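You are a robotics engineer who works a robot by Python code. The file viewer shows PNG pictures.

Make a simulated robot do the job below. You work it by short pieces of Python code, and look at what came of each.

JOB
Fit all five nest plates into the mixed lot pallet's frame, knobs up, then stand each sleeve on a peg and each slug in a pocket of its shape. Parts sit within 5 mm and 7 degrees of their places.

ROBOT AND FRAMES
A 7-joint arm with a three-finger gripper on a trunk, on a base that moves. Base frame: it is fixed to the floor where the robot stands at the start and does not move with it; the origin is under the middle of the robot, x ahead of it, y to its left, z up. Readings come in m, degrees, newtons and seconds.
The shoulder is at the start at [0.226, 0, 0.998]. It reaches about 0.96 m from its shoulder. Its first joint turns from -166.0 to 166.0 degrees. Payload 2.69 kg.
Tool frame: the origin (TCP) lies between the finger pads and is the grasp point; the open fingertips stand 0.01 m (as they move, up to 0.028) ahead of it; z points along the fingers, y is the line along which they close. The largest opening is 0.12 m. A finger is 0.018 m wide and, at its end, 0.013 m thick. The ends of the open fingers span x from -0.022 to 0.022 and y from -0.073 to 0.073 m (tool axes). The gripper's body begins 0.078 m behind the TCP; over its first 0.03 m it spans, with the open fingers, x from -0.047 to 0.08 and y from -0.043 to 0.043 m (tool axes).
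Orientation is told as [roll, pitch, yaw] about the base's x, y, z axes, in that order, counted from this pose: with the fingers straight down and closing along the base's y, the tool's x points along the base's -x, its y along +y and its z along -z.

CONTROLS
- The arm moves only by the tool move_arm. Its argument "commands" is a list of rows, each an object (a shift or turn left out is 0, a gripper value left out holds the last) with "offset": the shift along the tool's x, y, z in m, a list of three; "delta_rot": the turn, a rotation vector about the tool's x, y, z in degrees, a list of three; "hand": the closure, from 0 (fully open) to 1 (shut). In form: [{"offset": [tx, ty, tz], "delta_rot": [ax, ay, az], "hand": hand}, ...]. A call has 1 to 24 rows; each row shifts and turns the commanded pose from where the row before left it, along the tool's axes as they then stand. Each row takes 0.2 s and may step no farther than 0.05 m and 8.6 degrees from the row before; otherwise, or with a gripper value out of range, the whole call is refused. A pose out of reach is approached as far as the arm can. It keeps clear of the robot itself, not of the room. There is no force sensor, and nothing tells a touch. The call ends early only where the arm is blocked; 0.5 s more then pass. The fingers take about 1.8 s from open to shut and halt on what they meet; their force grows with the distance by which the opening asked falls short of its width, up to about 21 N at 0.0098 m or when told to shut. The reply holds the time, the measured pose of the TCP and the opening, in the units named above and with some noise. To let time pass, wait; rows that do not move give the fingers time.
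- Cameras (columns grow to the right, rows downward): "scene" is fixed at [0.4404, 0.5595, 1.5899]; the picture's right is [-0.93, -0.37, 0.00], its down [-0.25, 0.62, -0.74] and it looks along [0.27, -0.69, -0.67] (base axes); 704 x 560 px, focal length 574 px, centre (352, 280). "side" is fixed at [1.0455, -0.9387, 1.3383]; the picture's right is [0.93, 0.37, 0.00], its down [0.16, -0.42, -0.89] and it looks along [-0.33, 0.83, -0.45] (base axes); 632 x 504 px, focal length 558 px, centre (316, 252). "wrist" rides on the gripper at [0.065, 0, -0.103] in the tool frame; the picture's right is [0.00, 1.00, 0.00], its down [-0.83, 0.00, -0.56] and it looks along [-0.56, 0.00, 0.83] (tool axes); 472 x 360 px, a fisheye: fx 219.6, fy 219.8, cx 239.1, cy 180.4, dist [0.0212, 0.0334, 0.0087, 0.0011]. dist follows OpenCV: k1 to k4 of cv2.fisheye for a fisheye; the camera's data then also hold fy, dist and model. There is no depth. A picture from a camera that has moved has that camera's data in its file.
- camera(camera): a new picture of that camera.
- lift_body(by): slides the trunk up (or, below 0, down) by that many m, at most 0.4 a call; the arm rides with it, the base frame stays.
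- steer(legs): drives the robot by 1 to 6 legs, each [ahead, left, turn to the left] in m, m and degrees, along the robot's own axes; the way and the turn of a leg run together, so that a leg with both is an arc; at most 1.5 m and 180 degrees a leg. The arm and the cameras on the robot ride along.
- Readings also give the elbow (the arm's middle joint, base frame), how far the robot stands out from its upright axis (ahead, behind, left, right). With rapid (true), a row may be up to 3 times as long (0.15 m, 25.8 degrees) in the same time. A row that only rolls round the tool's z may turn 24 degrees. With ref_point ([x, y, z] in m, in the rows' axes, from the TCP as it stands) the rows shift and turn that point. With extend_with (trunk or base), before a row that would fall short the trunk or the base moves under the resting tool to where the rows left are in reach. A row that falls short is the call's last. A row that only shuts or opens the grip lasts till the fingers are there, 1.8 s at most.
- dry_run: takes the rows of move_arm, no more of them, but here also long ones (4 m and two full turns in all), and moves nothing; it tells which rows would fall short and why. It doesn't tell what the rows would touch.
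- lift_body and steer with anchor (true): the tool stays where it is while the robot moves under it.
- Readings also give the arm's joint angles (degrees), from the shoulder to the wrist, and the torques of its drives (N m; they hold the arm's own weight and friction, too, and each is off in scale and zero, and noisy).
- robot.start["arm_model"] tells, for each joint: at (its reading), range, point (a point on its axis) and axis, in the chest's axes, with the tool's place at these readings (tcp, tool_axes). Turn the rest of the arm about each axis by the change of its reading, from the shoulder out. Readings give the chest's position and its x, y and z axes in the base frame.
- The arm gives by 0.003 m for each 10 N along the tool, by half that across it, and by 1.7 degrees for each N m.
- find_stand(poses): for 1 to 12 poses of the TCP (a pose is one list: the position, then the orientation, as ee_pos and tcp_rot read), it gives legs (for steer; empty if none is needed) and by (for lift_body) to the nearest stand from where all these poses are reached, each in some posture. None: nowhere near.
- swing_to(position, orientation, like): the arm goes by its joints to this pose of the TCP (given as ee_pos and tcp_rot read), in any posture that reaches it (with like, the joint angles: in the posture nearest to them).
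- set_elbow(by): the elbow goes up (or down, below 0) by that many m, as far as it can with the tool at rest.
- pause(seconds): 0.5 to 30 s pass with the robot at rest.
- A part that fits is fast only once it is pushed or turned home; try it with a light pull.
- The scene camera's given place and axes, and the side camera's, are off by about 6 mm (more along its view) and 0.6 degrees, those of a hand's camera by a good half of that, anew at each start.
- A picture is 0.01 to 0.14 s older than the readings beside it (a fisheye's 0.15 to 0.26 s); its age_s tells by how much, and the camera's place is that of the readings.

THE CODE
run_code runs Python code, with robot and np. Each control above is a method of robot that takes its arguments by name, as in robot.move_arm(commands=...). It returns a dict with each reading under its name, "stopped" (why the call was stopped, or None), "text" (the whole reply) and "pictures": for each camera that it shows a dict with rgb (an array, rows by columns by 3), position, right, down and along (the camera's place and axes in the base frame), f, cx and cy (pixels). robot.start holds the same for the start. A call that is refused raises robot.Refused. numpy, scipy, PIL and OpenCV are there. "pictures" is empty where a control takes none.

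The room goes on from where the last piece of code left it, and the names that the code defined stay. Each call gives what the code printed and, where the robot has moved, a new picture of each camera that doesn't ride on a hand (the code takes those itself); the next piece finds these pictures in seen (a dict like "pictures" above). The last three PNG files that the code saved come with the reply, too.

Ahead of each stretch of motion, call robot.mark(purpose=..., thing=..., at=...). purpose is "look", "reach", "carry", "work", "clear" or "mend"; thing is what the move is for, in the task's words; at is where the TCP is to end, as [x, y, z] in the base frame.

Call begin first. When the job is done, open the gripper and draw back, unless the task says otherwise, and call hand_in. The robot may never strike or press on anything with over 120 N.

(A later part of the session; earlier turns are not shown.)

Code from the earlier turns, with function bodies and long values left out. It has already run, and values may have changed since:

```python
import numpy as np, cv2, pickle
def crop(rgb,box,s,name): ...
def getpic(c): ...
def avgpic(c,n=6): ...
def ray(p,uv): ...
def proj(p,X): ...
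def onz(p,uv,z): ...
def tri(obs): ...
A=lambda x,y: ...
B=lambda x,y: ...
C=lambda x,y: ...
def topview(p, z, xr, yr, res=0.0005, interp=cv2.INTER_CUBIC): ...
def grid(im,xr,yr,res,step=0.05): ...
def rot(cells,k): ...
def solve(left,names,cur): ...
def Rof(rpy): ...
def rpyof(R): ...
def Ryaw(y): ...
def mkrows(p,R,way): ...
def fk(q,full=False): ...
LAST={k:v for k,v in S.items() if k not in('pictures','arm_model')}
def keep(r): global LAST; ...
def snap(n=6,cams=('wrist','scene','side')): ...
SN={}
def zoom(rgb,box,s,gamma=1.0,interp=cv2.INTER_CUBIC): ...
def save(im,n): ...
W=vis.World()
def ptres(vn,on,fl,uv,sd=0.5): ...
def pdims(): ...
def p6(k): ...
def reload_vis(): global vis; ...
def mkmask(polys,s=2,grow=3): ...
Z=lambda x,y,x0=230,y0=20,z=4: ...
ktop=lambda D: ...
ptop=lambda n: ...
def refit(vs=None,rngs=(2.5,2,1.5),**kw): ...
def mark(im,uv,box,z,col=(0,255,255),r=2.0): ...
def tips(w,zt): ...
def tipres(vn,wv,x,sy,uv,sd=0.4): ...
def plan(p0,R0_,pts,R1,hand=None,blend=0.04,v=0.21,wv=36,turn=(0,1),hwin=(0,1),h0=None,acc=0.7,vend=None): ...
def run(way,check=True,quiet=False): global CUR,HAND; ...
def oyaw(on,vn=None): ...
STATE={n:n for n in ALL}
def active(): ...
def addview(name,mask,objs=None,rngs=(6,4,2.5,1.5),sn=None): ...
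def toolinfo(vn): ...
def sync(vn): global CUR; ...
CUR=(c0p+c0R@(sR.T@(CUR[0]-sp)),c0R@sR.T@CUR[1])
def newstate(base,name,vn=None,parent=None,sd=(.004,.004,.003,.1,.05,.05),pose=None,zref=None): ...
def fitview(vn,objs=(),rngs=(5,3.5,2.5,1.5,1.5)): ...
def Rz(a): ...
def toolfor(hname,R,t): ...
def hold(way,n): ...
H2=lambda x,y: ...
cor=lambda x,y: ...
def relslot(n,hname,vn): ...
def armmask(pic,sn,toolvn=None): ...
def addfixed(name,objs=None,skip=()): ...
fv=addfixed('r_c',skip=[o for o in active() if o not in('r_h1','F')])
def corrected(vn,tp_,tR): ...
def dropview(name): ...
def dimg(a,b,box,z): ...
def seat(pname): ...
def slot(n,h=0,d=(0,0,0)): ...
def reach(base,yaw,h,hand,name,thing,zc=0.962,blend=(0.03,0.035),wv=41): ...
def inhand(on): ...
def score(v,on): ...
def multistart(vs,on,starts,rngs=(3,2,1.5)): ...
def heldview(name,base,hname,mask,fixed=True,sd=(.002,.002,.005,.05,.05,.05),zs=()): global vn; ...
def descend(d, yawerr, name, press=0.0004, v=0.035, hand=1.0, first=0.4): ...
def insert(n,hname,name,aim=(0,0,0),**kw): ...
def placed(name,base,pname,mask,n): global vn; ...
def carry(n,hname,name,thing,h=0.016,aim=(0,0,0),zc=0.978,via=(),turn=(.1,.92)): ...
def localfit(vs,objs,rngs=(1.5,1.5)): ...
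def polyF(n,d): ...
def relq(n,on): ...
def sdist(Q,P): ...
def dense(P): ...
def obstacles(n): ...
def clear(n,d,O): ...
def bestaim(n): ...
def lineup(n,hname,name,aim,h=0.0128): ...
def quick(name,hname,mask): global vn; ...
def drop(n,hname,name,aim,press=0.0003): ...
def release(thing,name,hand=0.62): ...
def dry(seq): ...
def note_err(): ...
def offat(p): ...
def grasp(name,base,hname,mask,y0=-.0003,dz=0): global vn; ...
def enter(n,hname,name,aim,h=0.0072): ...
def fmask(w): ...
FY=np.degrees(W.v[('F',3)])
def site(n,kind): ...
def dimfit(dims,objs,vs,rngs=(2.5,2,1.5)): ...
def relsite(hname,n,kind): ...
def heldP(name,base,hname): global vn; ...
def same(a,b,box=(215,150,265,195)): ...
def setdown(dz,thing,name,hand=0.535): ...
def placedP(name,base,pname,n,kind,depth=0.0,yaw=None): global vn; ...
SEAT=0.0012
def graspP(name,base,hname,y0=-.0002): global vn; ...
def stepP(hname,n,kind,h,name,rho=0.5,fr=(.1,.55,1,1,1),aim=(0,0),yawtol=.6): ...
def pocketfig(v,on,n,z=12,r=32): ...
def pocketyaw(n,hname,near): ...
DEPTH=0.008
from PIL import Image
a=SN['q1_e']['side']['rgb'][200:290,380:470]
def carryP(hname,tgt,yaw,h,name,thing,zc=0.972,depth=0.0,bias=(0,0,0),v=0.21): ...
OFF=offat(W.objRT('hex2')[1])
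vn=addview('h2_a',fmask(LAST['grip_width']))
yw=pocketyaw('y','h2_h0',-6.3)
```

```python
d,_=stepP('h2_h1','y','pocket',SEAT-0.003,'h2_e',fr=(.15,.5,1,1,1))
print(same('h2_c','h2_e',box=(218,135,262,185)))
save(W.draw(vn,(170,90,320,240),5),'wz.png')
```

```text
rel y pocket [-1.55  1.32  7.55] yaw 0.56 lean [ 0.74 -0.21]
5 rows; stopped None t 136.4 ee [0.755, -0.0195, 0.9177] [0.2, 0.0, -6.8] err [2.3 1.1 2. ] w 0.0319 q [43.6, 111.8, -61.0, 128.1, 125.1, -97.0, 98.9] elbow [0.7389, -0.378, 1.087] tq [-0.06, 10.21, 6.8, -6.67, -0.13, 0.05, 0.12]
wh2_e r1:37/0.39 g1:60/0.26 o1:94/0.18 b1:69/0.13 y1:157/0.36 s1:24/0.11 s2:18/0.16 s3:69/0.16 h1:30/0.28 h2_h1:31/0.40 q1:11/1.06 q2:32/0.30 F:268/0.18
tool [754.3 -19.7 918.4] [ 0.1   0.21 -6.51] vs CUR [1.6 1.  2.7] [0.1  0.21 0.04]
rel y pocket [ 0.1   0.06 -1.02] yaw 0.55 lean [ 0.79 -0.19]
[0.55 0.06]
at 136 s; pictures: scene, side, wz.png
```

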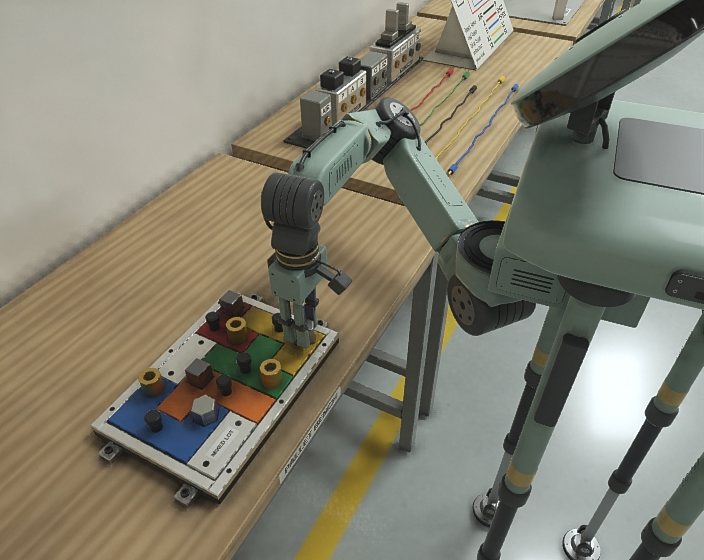

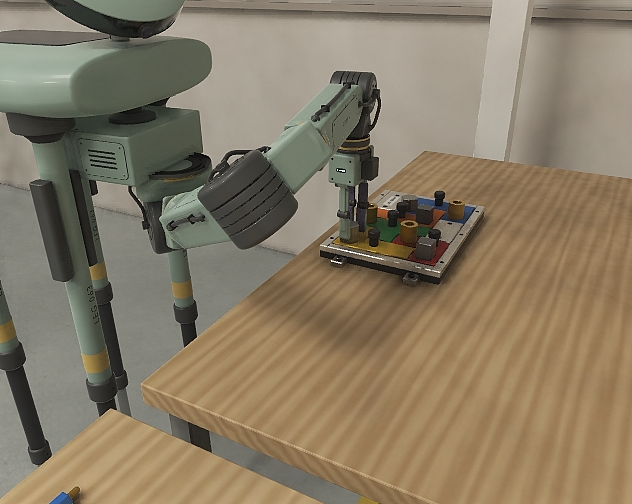

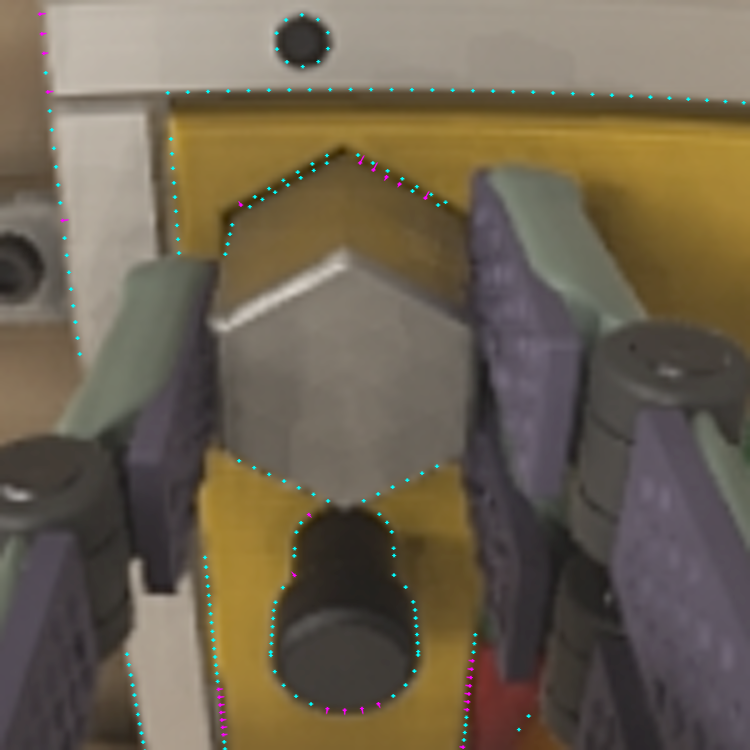

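```python
note_err()
d,_=stepP('h2_h1','y','pocket',SEAT-DEPTH,'h2_d',rho=0.8,fr=(.35,.75,1,1,1))
sm=same('h2_c','h2_d',box=(218,135,262,185));print(sm)
if d[2]<-0.005 and abs(sm[1])<1.5:
    release('hex slug','h2_o',0.56)
    for n_ in ('h2_e','h2_d'): dropview(n_)
    placedP('h2_o','hex2','h2','y','pocket',depth=-d[2],yaw=FY+90)
    save(SN['h2_o']['wrist']['rgb'],'w.png')
save(W.draw(vn,(170,90,320,240),5),'wz.png')
```

```text
rel y pocket [ 0.1   0.06 -1.02] yaw 0.55 lean [ 0.79 -0.19]
5 rows; stopped None t 137.5 ee [0.7559, -0.0214, 0.9124] [0.2, 0.0, -6.8] err [ 3.3 -0.8  2.2] w 0.0319 q [43.7, 111.3, -61.8, 128.6, 124.2, -96.6, 98.9] elbow [0.7391, -0.3778, 1.0868] tq [0.06, 9.88, 6.69, -6.35, -0.06, 0.02, 0.17]
wh2_d r1:28/0.38 g1:61/0.30 o1:96/0.17 b1:63/0.16 y1:163/0.61 s1:17/0.06 s2:16/0.14 s3:67/0.24 h1:30/0.32 h2_h1:17/0.32 q1:7/0.89 q2:30/0.35 F:256/0.19
tool [755.7 -20.3 912.4] [ 0.07  0.22 -6.48] vs CUR [3.1 0.3 2.2] [0.07 0.22 0.07]
rel y pocket [ 1.49 -0.57 -6.94] yaw 0.58 lean [ 0.81 -0.16]
[ 0.57 -0.08]
1 rows; stopped None t 138.3 ee [0.756, -0.0213, 0.9124] [0.2, 0.0, -6.8] err [ 3.4 -0.7  2.2] w 0.0529 q [43.6, 111.3, -61.8, 128.6, 124.2, -96.6, 98.9] elbow [0.7391, -0.3778, 1.0868] tq [-0.01, 9.74, 5.66, -5.73, -0.17, 0.1, 0.13]
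wh2_o r1:26/0.24 g1:37/0.30 o1:92/0.17 b1:66/0.14 y1:197/0.55 s1:17/0.12 s2:28/0.24 s3:65/0.18 h1:30/0.33 q1:7/0.81 q2:26/0.39 F:255/0.20 h2:39/0.34
rel y pocket [ 1.18 -0.35 -6.87] yaw 2.36 lean [0.32 0.81]
at 138 s; pictures: scene, side, w.png, wz.png
```

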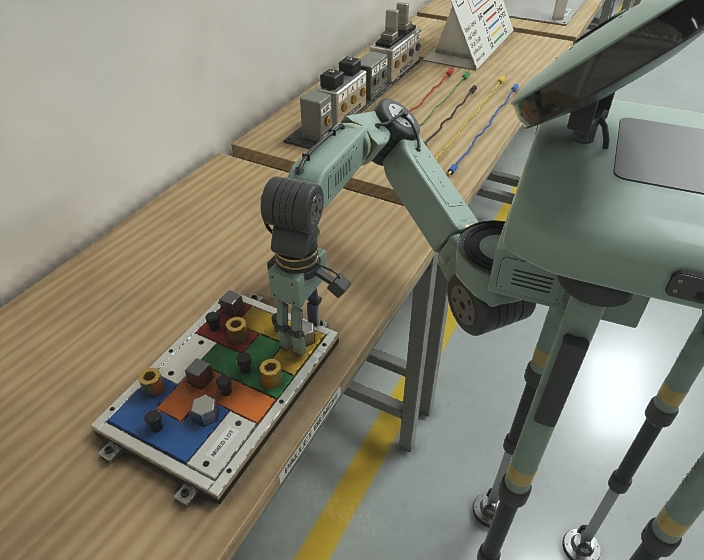

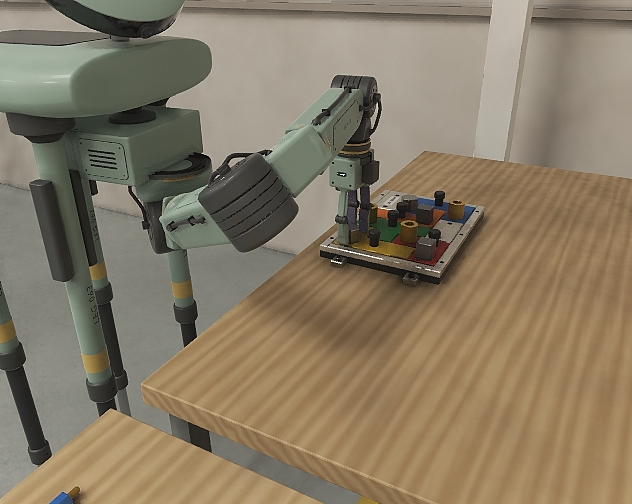

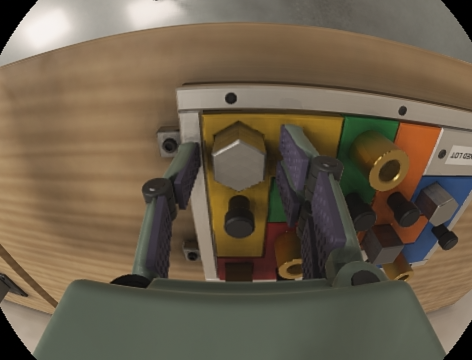

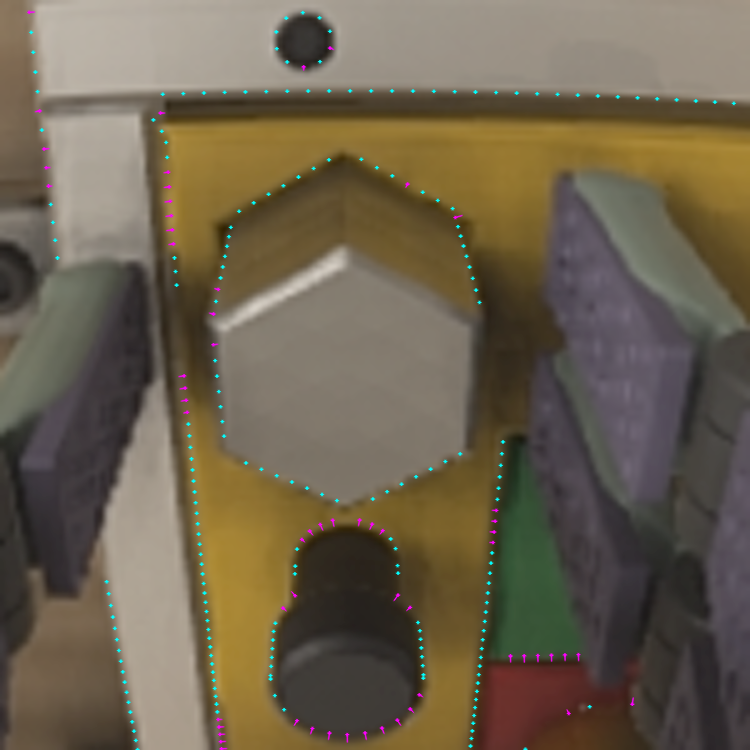

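```python
end=[0.69,-0.08,1.06]
robot.mark(purpose='clear',thing='mixed lot pallet',at=end)
way=plan(*CUR,[[*CUR[0][:2],0.995],end],CUR[1],hand=0.0,hwin=(.45,1),blend=0.03)
for w in way: print(w[0].round(3),w[2])
r=run(hold(way,3));SN['end']=snap(8)
print(r['text'][:600])
save(SN['end']['wrist']['rgb'],'w.png')
```

```text
[ 0.753 -0.021  0.923] 0.56
[ 0.753 -0.021  0.957] 0.56
[ 0.747 -0.026  0.994] 0.56
[ 0.728 -0.044  1.021] 0.0
[ 0.707 -0.063  1.042] 0.0
[ 0.695 -0.076  1.055] 0.0
[ 0.69 -0.08  1.06] 0.0
10 rows; stopped None t 140.4 ee [0.6925, -0.0796, 1.0624] [0.2, 0.2, -6.7] err [2.5 0.4 2.4] w 0.1198 q [51.8, 117.3, -37.4, 118.8, 144.2, -113.2, 99.1] elbow [0.688, -0.3983, 1.1293] tq [-0.17, 9.18, 4.17, -8.02, -0.06, 0.2, 0.13]
clock: 140.4
ee_pos: [0.6925, -0.0796, 1.0624]
tcp_rot: [0.2, 0.2, -6.7]
grip_width: 0.1198
joint angles: [51.8, 117.3, -37.4, 118.8, 144.2, -113.2, 99.1]
joint torques: [-0.17, 9.18, 4.17, -8.02, -0.06, 0.2, 0.13]
elbow: [0.688, -0.3983, 1.1293]
joints allow a turn about the tool's z of: [80.0, -270.0]
trunk travel left (down, up): [-0.515, 0.098]
robot x, y, heading: [0.2563, -0.1644, -0.6]
stands out: [0.508, 0.306, 0.306, 0.306]
chest position: [0.381, -0.1685, 0.9378]
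chest axes: [[1.0, -0.0069, 0.0], [0.0069, 1.0, 0.0], [0.0, 0.0, 1.0]]
at 140 s; pictures: scene, side, w.png
```

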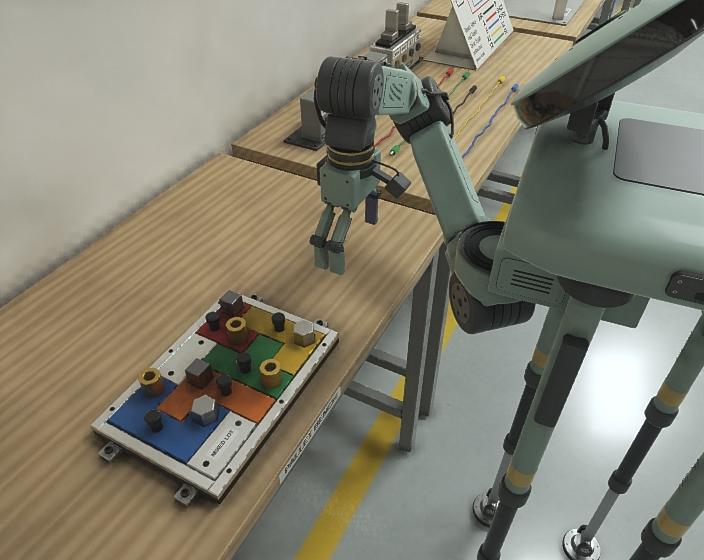

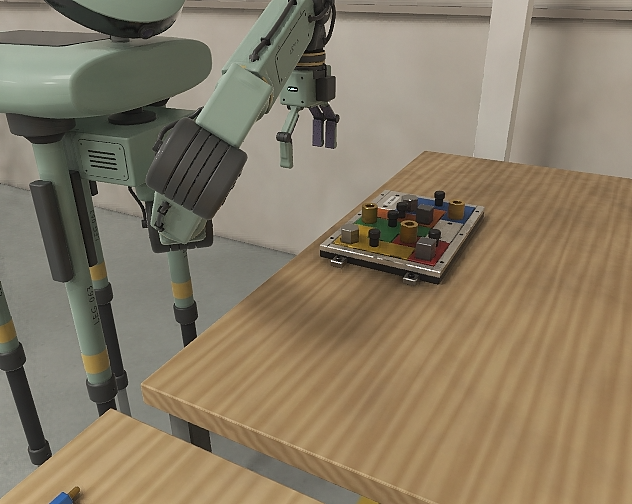

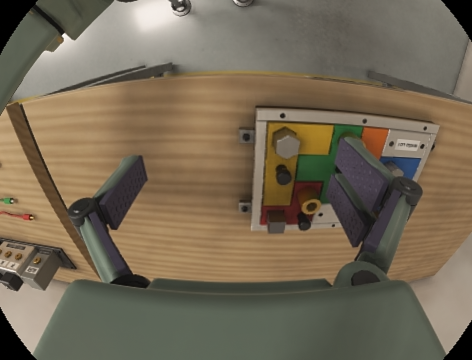

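```python
import copy
print(STATE)
fv=addfixed('end',skip=[]);W.stats(fv)
parts={'s1':('b','peg'),'s2':('r','peg'),'s3':('g','peg'),'q2':('o','pocket'),'q1':('r','pocket'),'h1':('b','pocket'),'h2':('y','pocket')}
objs=list(parts)+[n+'1' for n in 'brgoy']
for rng in (2,1.5):
    for v in fv: W.measure(v,rng)
    W.solve(free=lambda k:isinstance(k,tuple) and k[0] in objs,keys=[k for k in W.obs if k[1] in objs],c=rng/3)
W.stats(fv)
for n in 'brgoy':
    print(n,end=' ');relq(n,n+'1')
for p,(n,kind) in parts.items():
    print(p,end=' ');relsite(p,n,kind)
a=SN['end']['scene']['rgb'][280:515,80:350];Image.fromarray(cv2.resize(a,None,fx=4,fy=4,interpolation=cv2.INTER_CUBIC).astype(np.uint8)).save('e1.png')
a=SN['end']['side']['rgb'][175:295,310:495];Image.fromarray(cv2.resize(a,None,fx=6,fy=6,interpolation=cv2.INTER_CUBIC).astype(np.uint8)).save('e2.png')
s0=robot.start['pictures']['scene']['rgb'];Image.fromarray(np.hstack([s0,SN['end']['scene']['rgb']]).astype(np.uint8)).save('e3.png')
```

```text
{'r0': 'r1', 'g0': 'g1', 'o0': 'o1', 'b0': 'b1', 'y0': 'y1', 'sl1': 's1', 'sl2': 's2', 'sl3': 's3', 'hex1': 'h1', 'hex2': 'h2', 'sq1': 'q1', 'sq2': 'q2', 'F': 'F'}
Traceback (most recent call last):
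  File "code92", line 3, in <module>
    fv=addfixed('end',skip=[]);W.stats(fv)
  File "code26", line 43, in addfixed
    W.views[v]['mask']=armmask(W.pic(v),SN[name],'w'+name);out.append(v)
                       ~~~~~~~^^^^^^^^^^^^^^^^^^^^^^^^^^^^
  File "code26", line 29, in armmask
    H_,W_=pic['rgb'].shape[:2];m=np.zeros((H_,W_),np.uint8);R,t=(sn['R'],sn['p']) if toolvn is None else W.tool(toolvn);w=sn['w']
                                                                                                         ~~~~~~^^^^^^^^
KeyError: 'wend'
at 140 s; pictures: none, as the robot has not moved
```

```python
mk=fmask(LAST['grip_width'])
vn=addview('end',mk,rngs=(4,2.5,1.5));W.stats([vn])
fv=addfixed('end',skip=[]);W.stats(fv)
parts={'s1':('b','peg'),'s2':('r','peg'),'s3':('g','peg'),'q2':('o','pocket'),'q1':('r','pocket'),'h1':('b','pocket'),'h2':('y','pocket')}
objs=list(parts)+[n+'1' for n in 'brgoy']
for rng in (2,1.5):
    for v in fv+[vn]: W.measure(v,rng)
    W.solve(free=lambda k:isinstance(k,tuple) and k[0] in objs,keys=[k for k in W.obs if k[1] in objs],c=rng/3)
W.stats(fv+[vn])
for n in 'brgoy':
    print(n,end=' ');relq(n,n+'1')
for p,(n,kind) in parts.items():
    print(p,end=' ');relsite(p,n,kind)
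a=SN['end']['scene']['rgb'][280:515,80:350];Image.fromarray(np.clip(cv2.resize(a,None,fx=4,fy=4,interpolation=cv2.INTER_CUBIC),0,255).astype(np.uint8)).save('e1.png')
a=SN['end']['side']['rgb'][175:295,310:495];Image.fromarray(np.clip(cv2.resize(a,None,fx=6,fy=6,interpolation=cv2.INTER_CUBIC),0,255).astype(np.uint8)).save('e2.png')
s0=robot.start['pictures']['scene']['rgb'];Image.fromarray(np.hstack([s0,SN['end']['scene']['rgb']]).astype(np.uint8)).save('e3.png')
```

```text
wend r1:50/0.21 g1:13/0.52 o1:7/0.38 y1:99/0.16 s2:45/0.17 h2:29/0.64 q1:25/0.21 F:281/0.13
scene_end 
side_end 
scene_end r1:44/0.26 g1:76/0.24 o1:83/0.22 b1:84/0.35 y1:80/0.28 s1:54/0.21 s2:50/0.23 s3:54/0.16 h1:28/0.23 h2:28/0.26 q1:28/0.17 q2:29/0.15 F:509/0.10
side_end r1:44/0.17 g1:50/0.20 o1:31/0.27 b1:48/0.23 y1:66/0.26 s1:45/0.20 s2:49/0.15 s3:50/0.25 h1:13/0.33 h2:25/0.34 q1:26/0.16 q2:23/0.16 F:331/0.09
wend r1:50/0.21 g1:13/0.39 o1:7/0.22 y1:99/0.16 s2:45/0.17 h2:29/0.51 q1:25/0.16 F:282/0.13
b r g o y s1 rel b peg [ 0.7  -0.13  1.16] yaw 0.0 lean [-0.43 -0.11]
s2 rel r peg [0.42 0.02 1.37] yaw 0.0 lean [0.06 0.02]
s3 rel g peg [-0.56 -0.88  1.17] yaw 0.0 lean [ 0.18 -0.18]
q2 rel o pocket [-0.61 -0.19 -7.02] yaw -0.12 lean [-0.68 -0.03]
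q1 rel r pocket [-0.15  0.02 -7.38] yaw 0.32 lean [ 1.03 -0.61]
h1 rel b pocket [-0.68  0.33 -7.36] yaw -0.11 lean [-0.31 -0.54]
h2 rel y pocket [ 1.42 -0.46 -7.03] yaw 1.08 lean [-0.41  1.01]
at 140 s; pictures: e1.png, e2.png, e3.png
```

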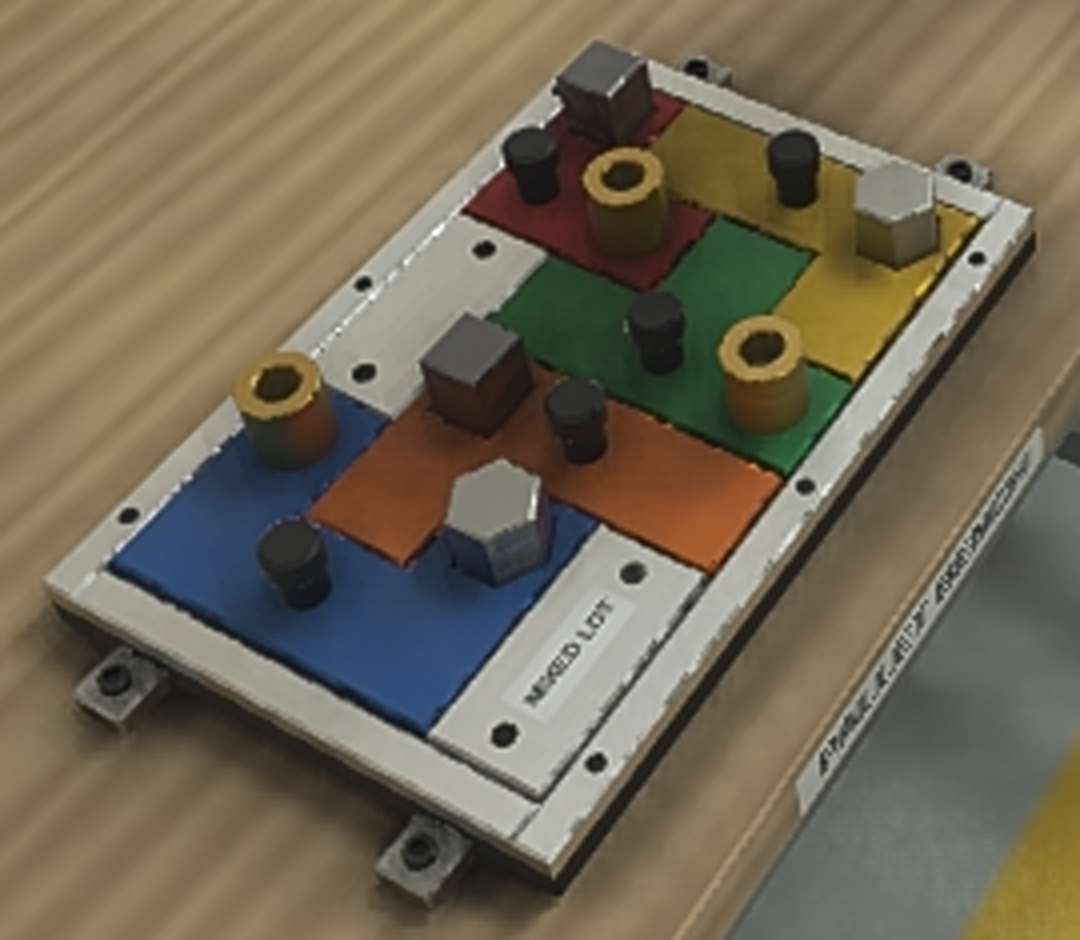

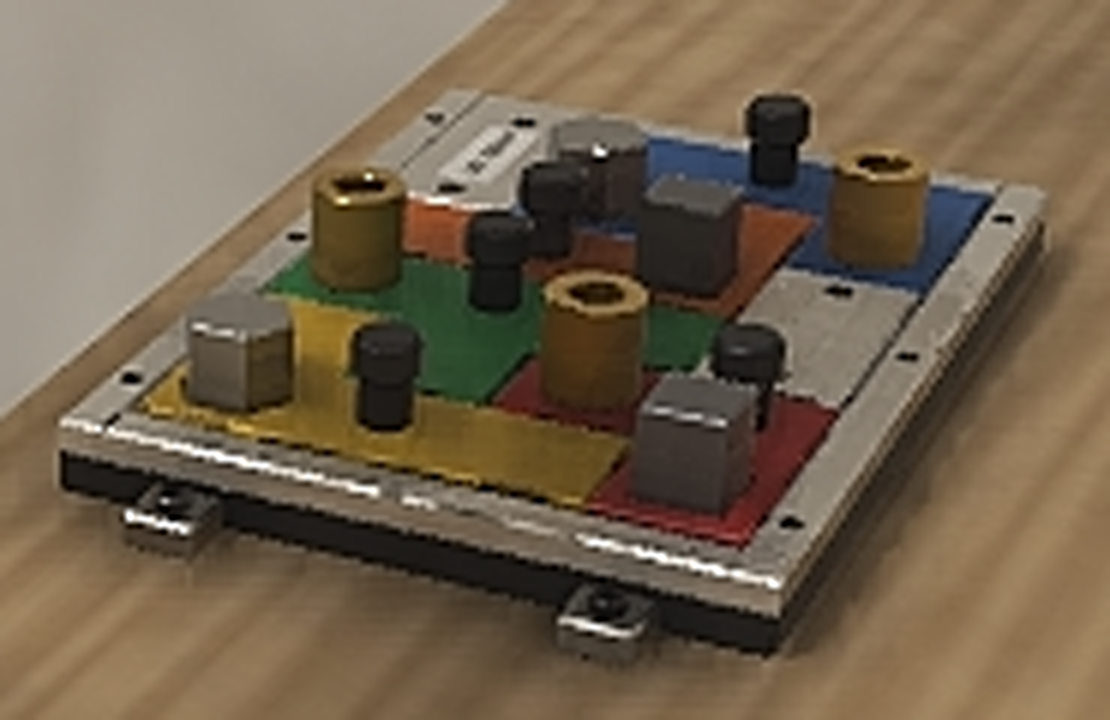

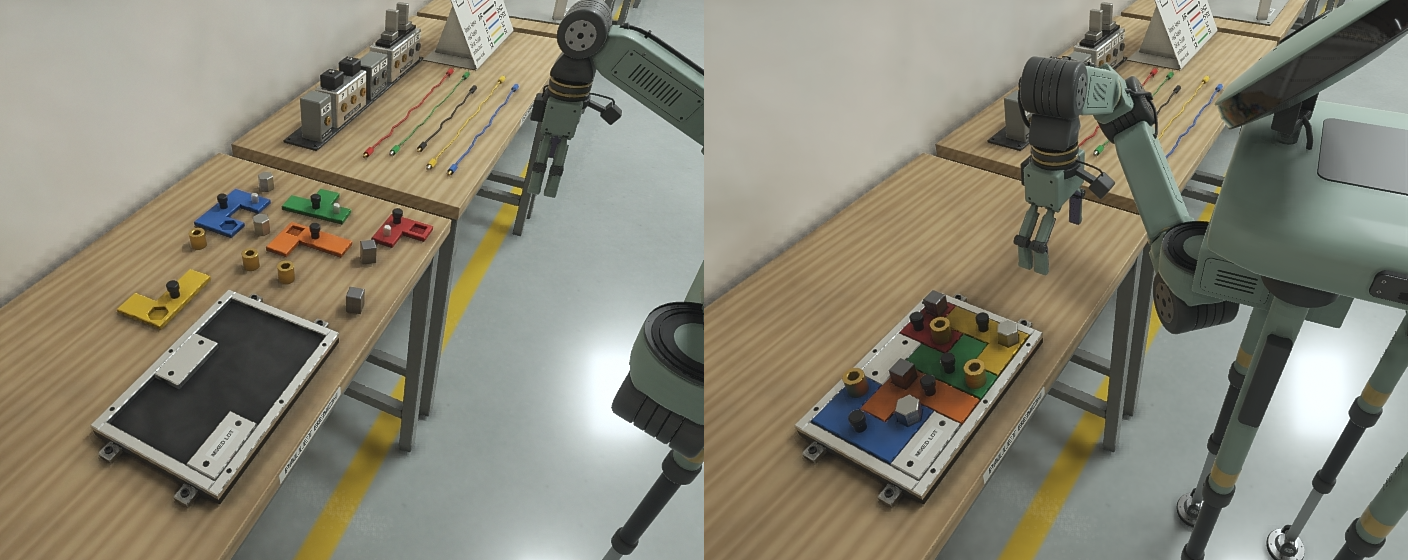

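```python
for n in 'brgoy':
    print(n,relq(n,n+'1'))
```

```text
b [ 0.70344573 -0.73298131  0.05707197]
r [ 0.37762013  0.36389416 -0.09602439]
g [-0.07072292  0.60864501 -0.01734354]
o [ 0.5110002   0.36823376 -0.15407339]
y [ 0.80983911  0.44923673 -0.07498236]
at 140 s; pictures: none, as the robot has not moved
```

Request:
hand_in()

```text
Handed in.
```

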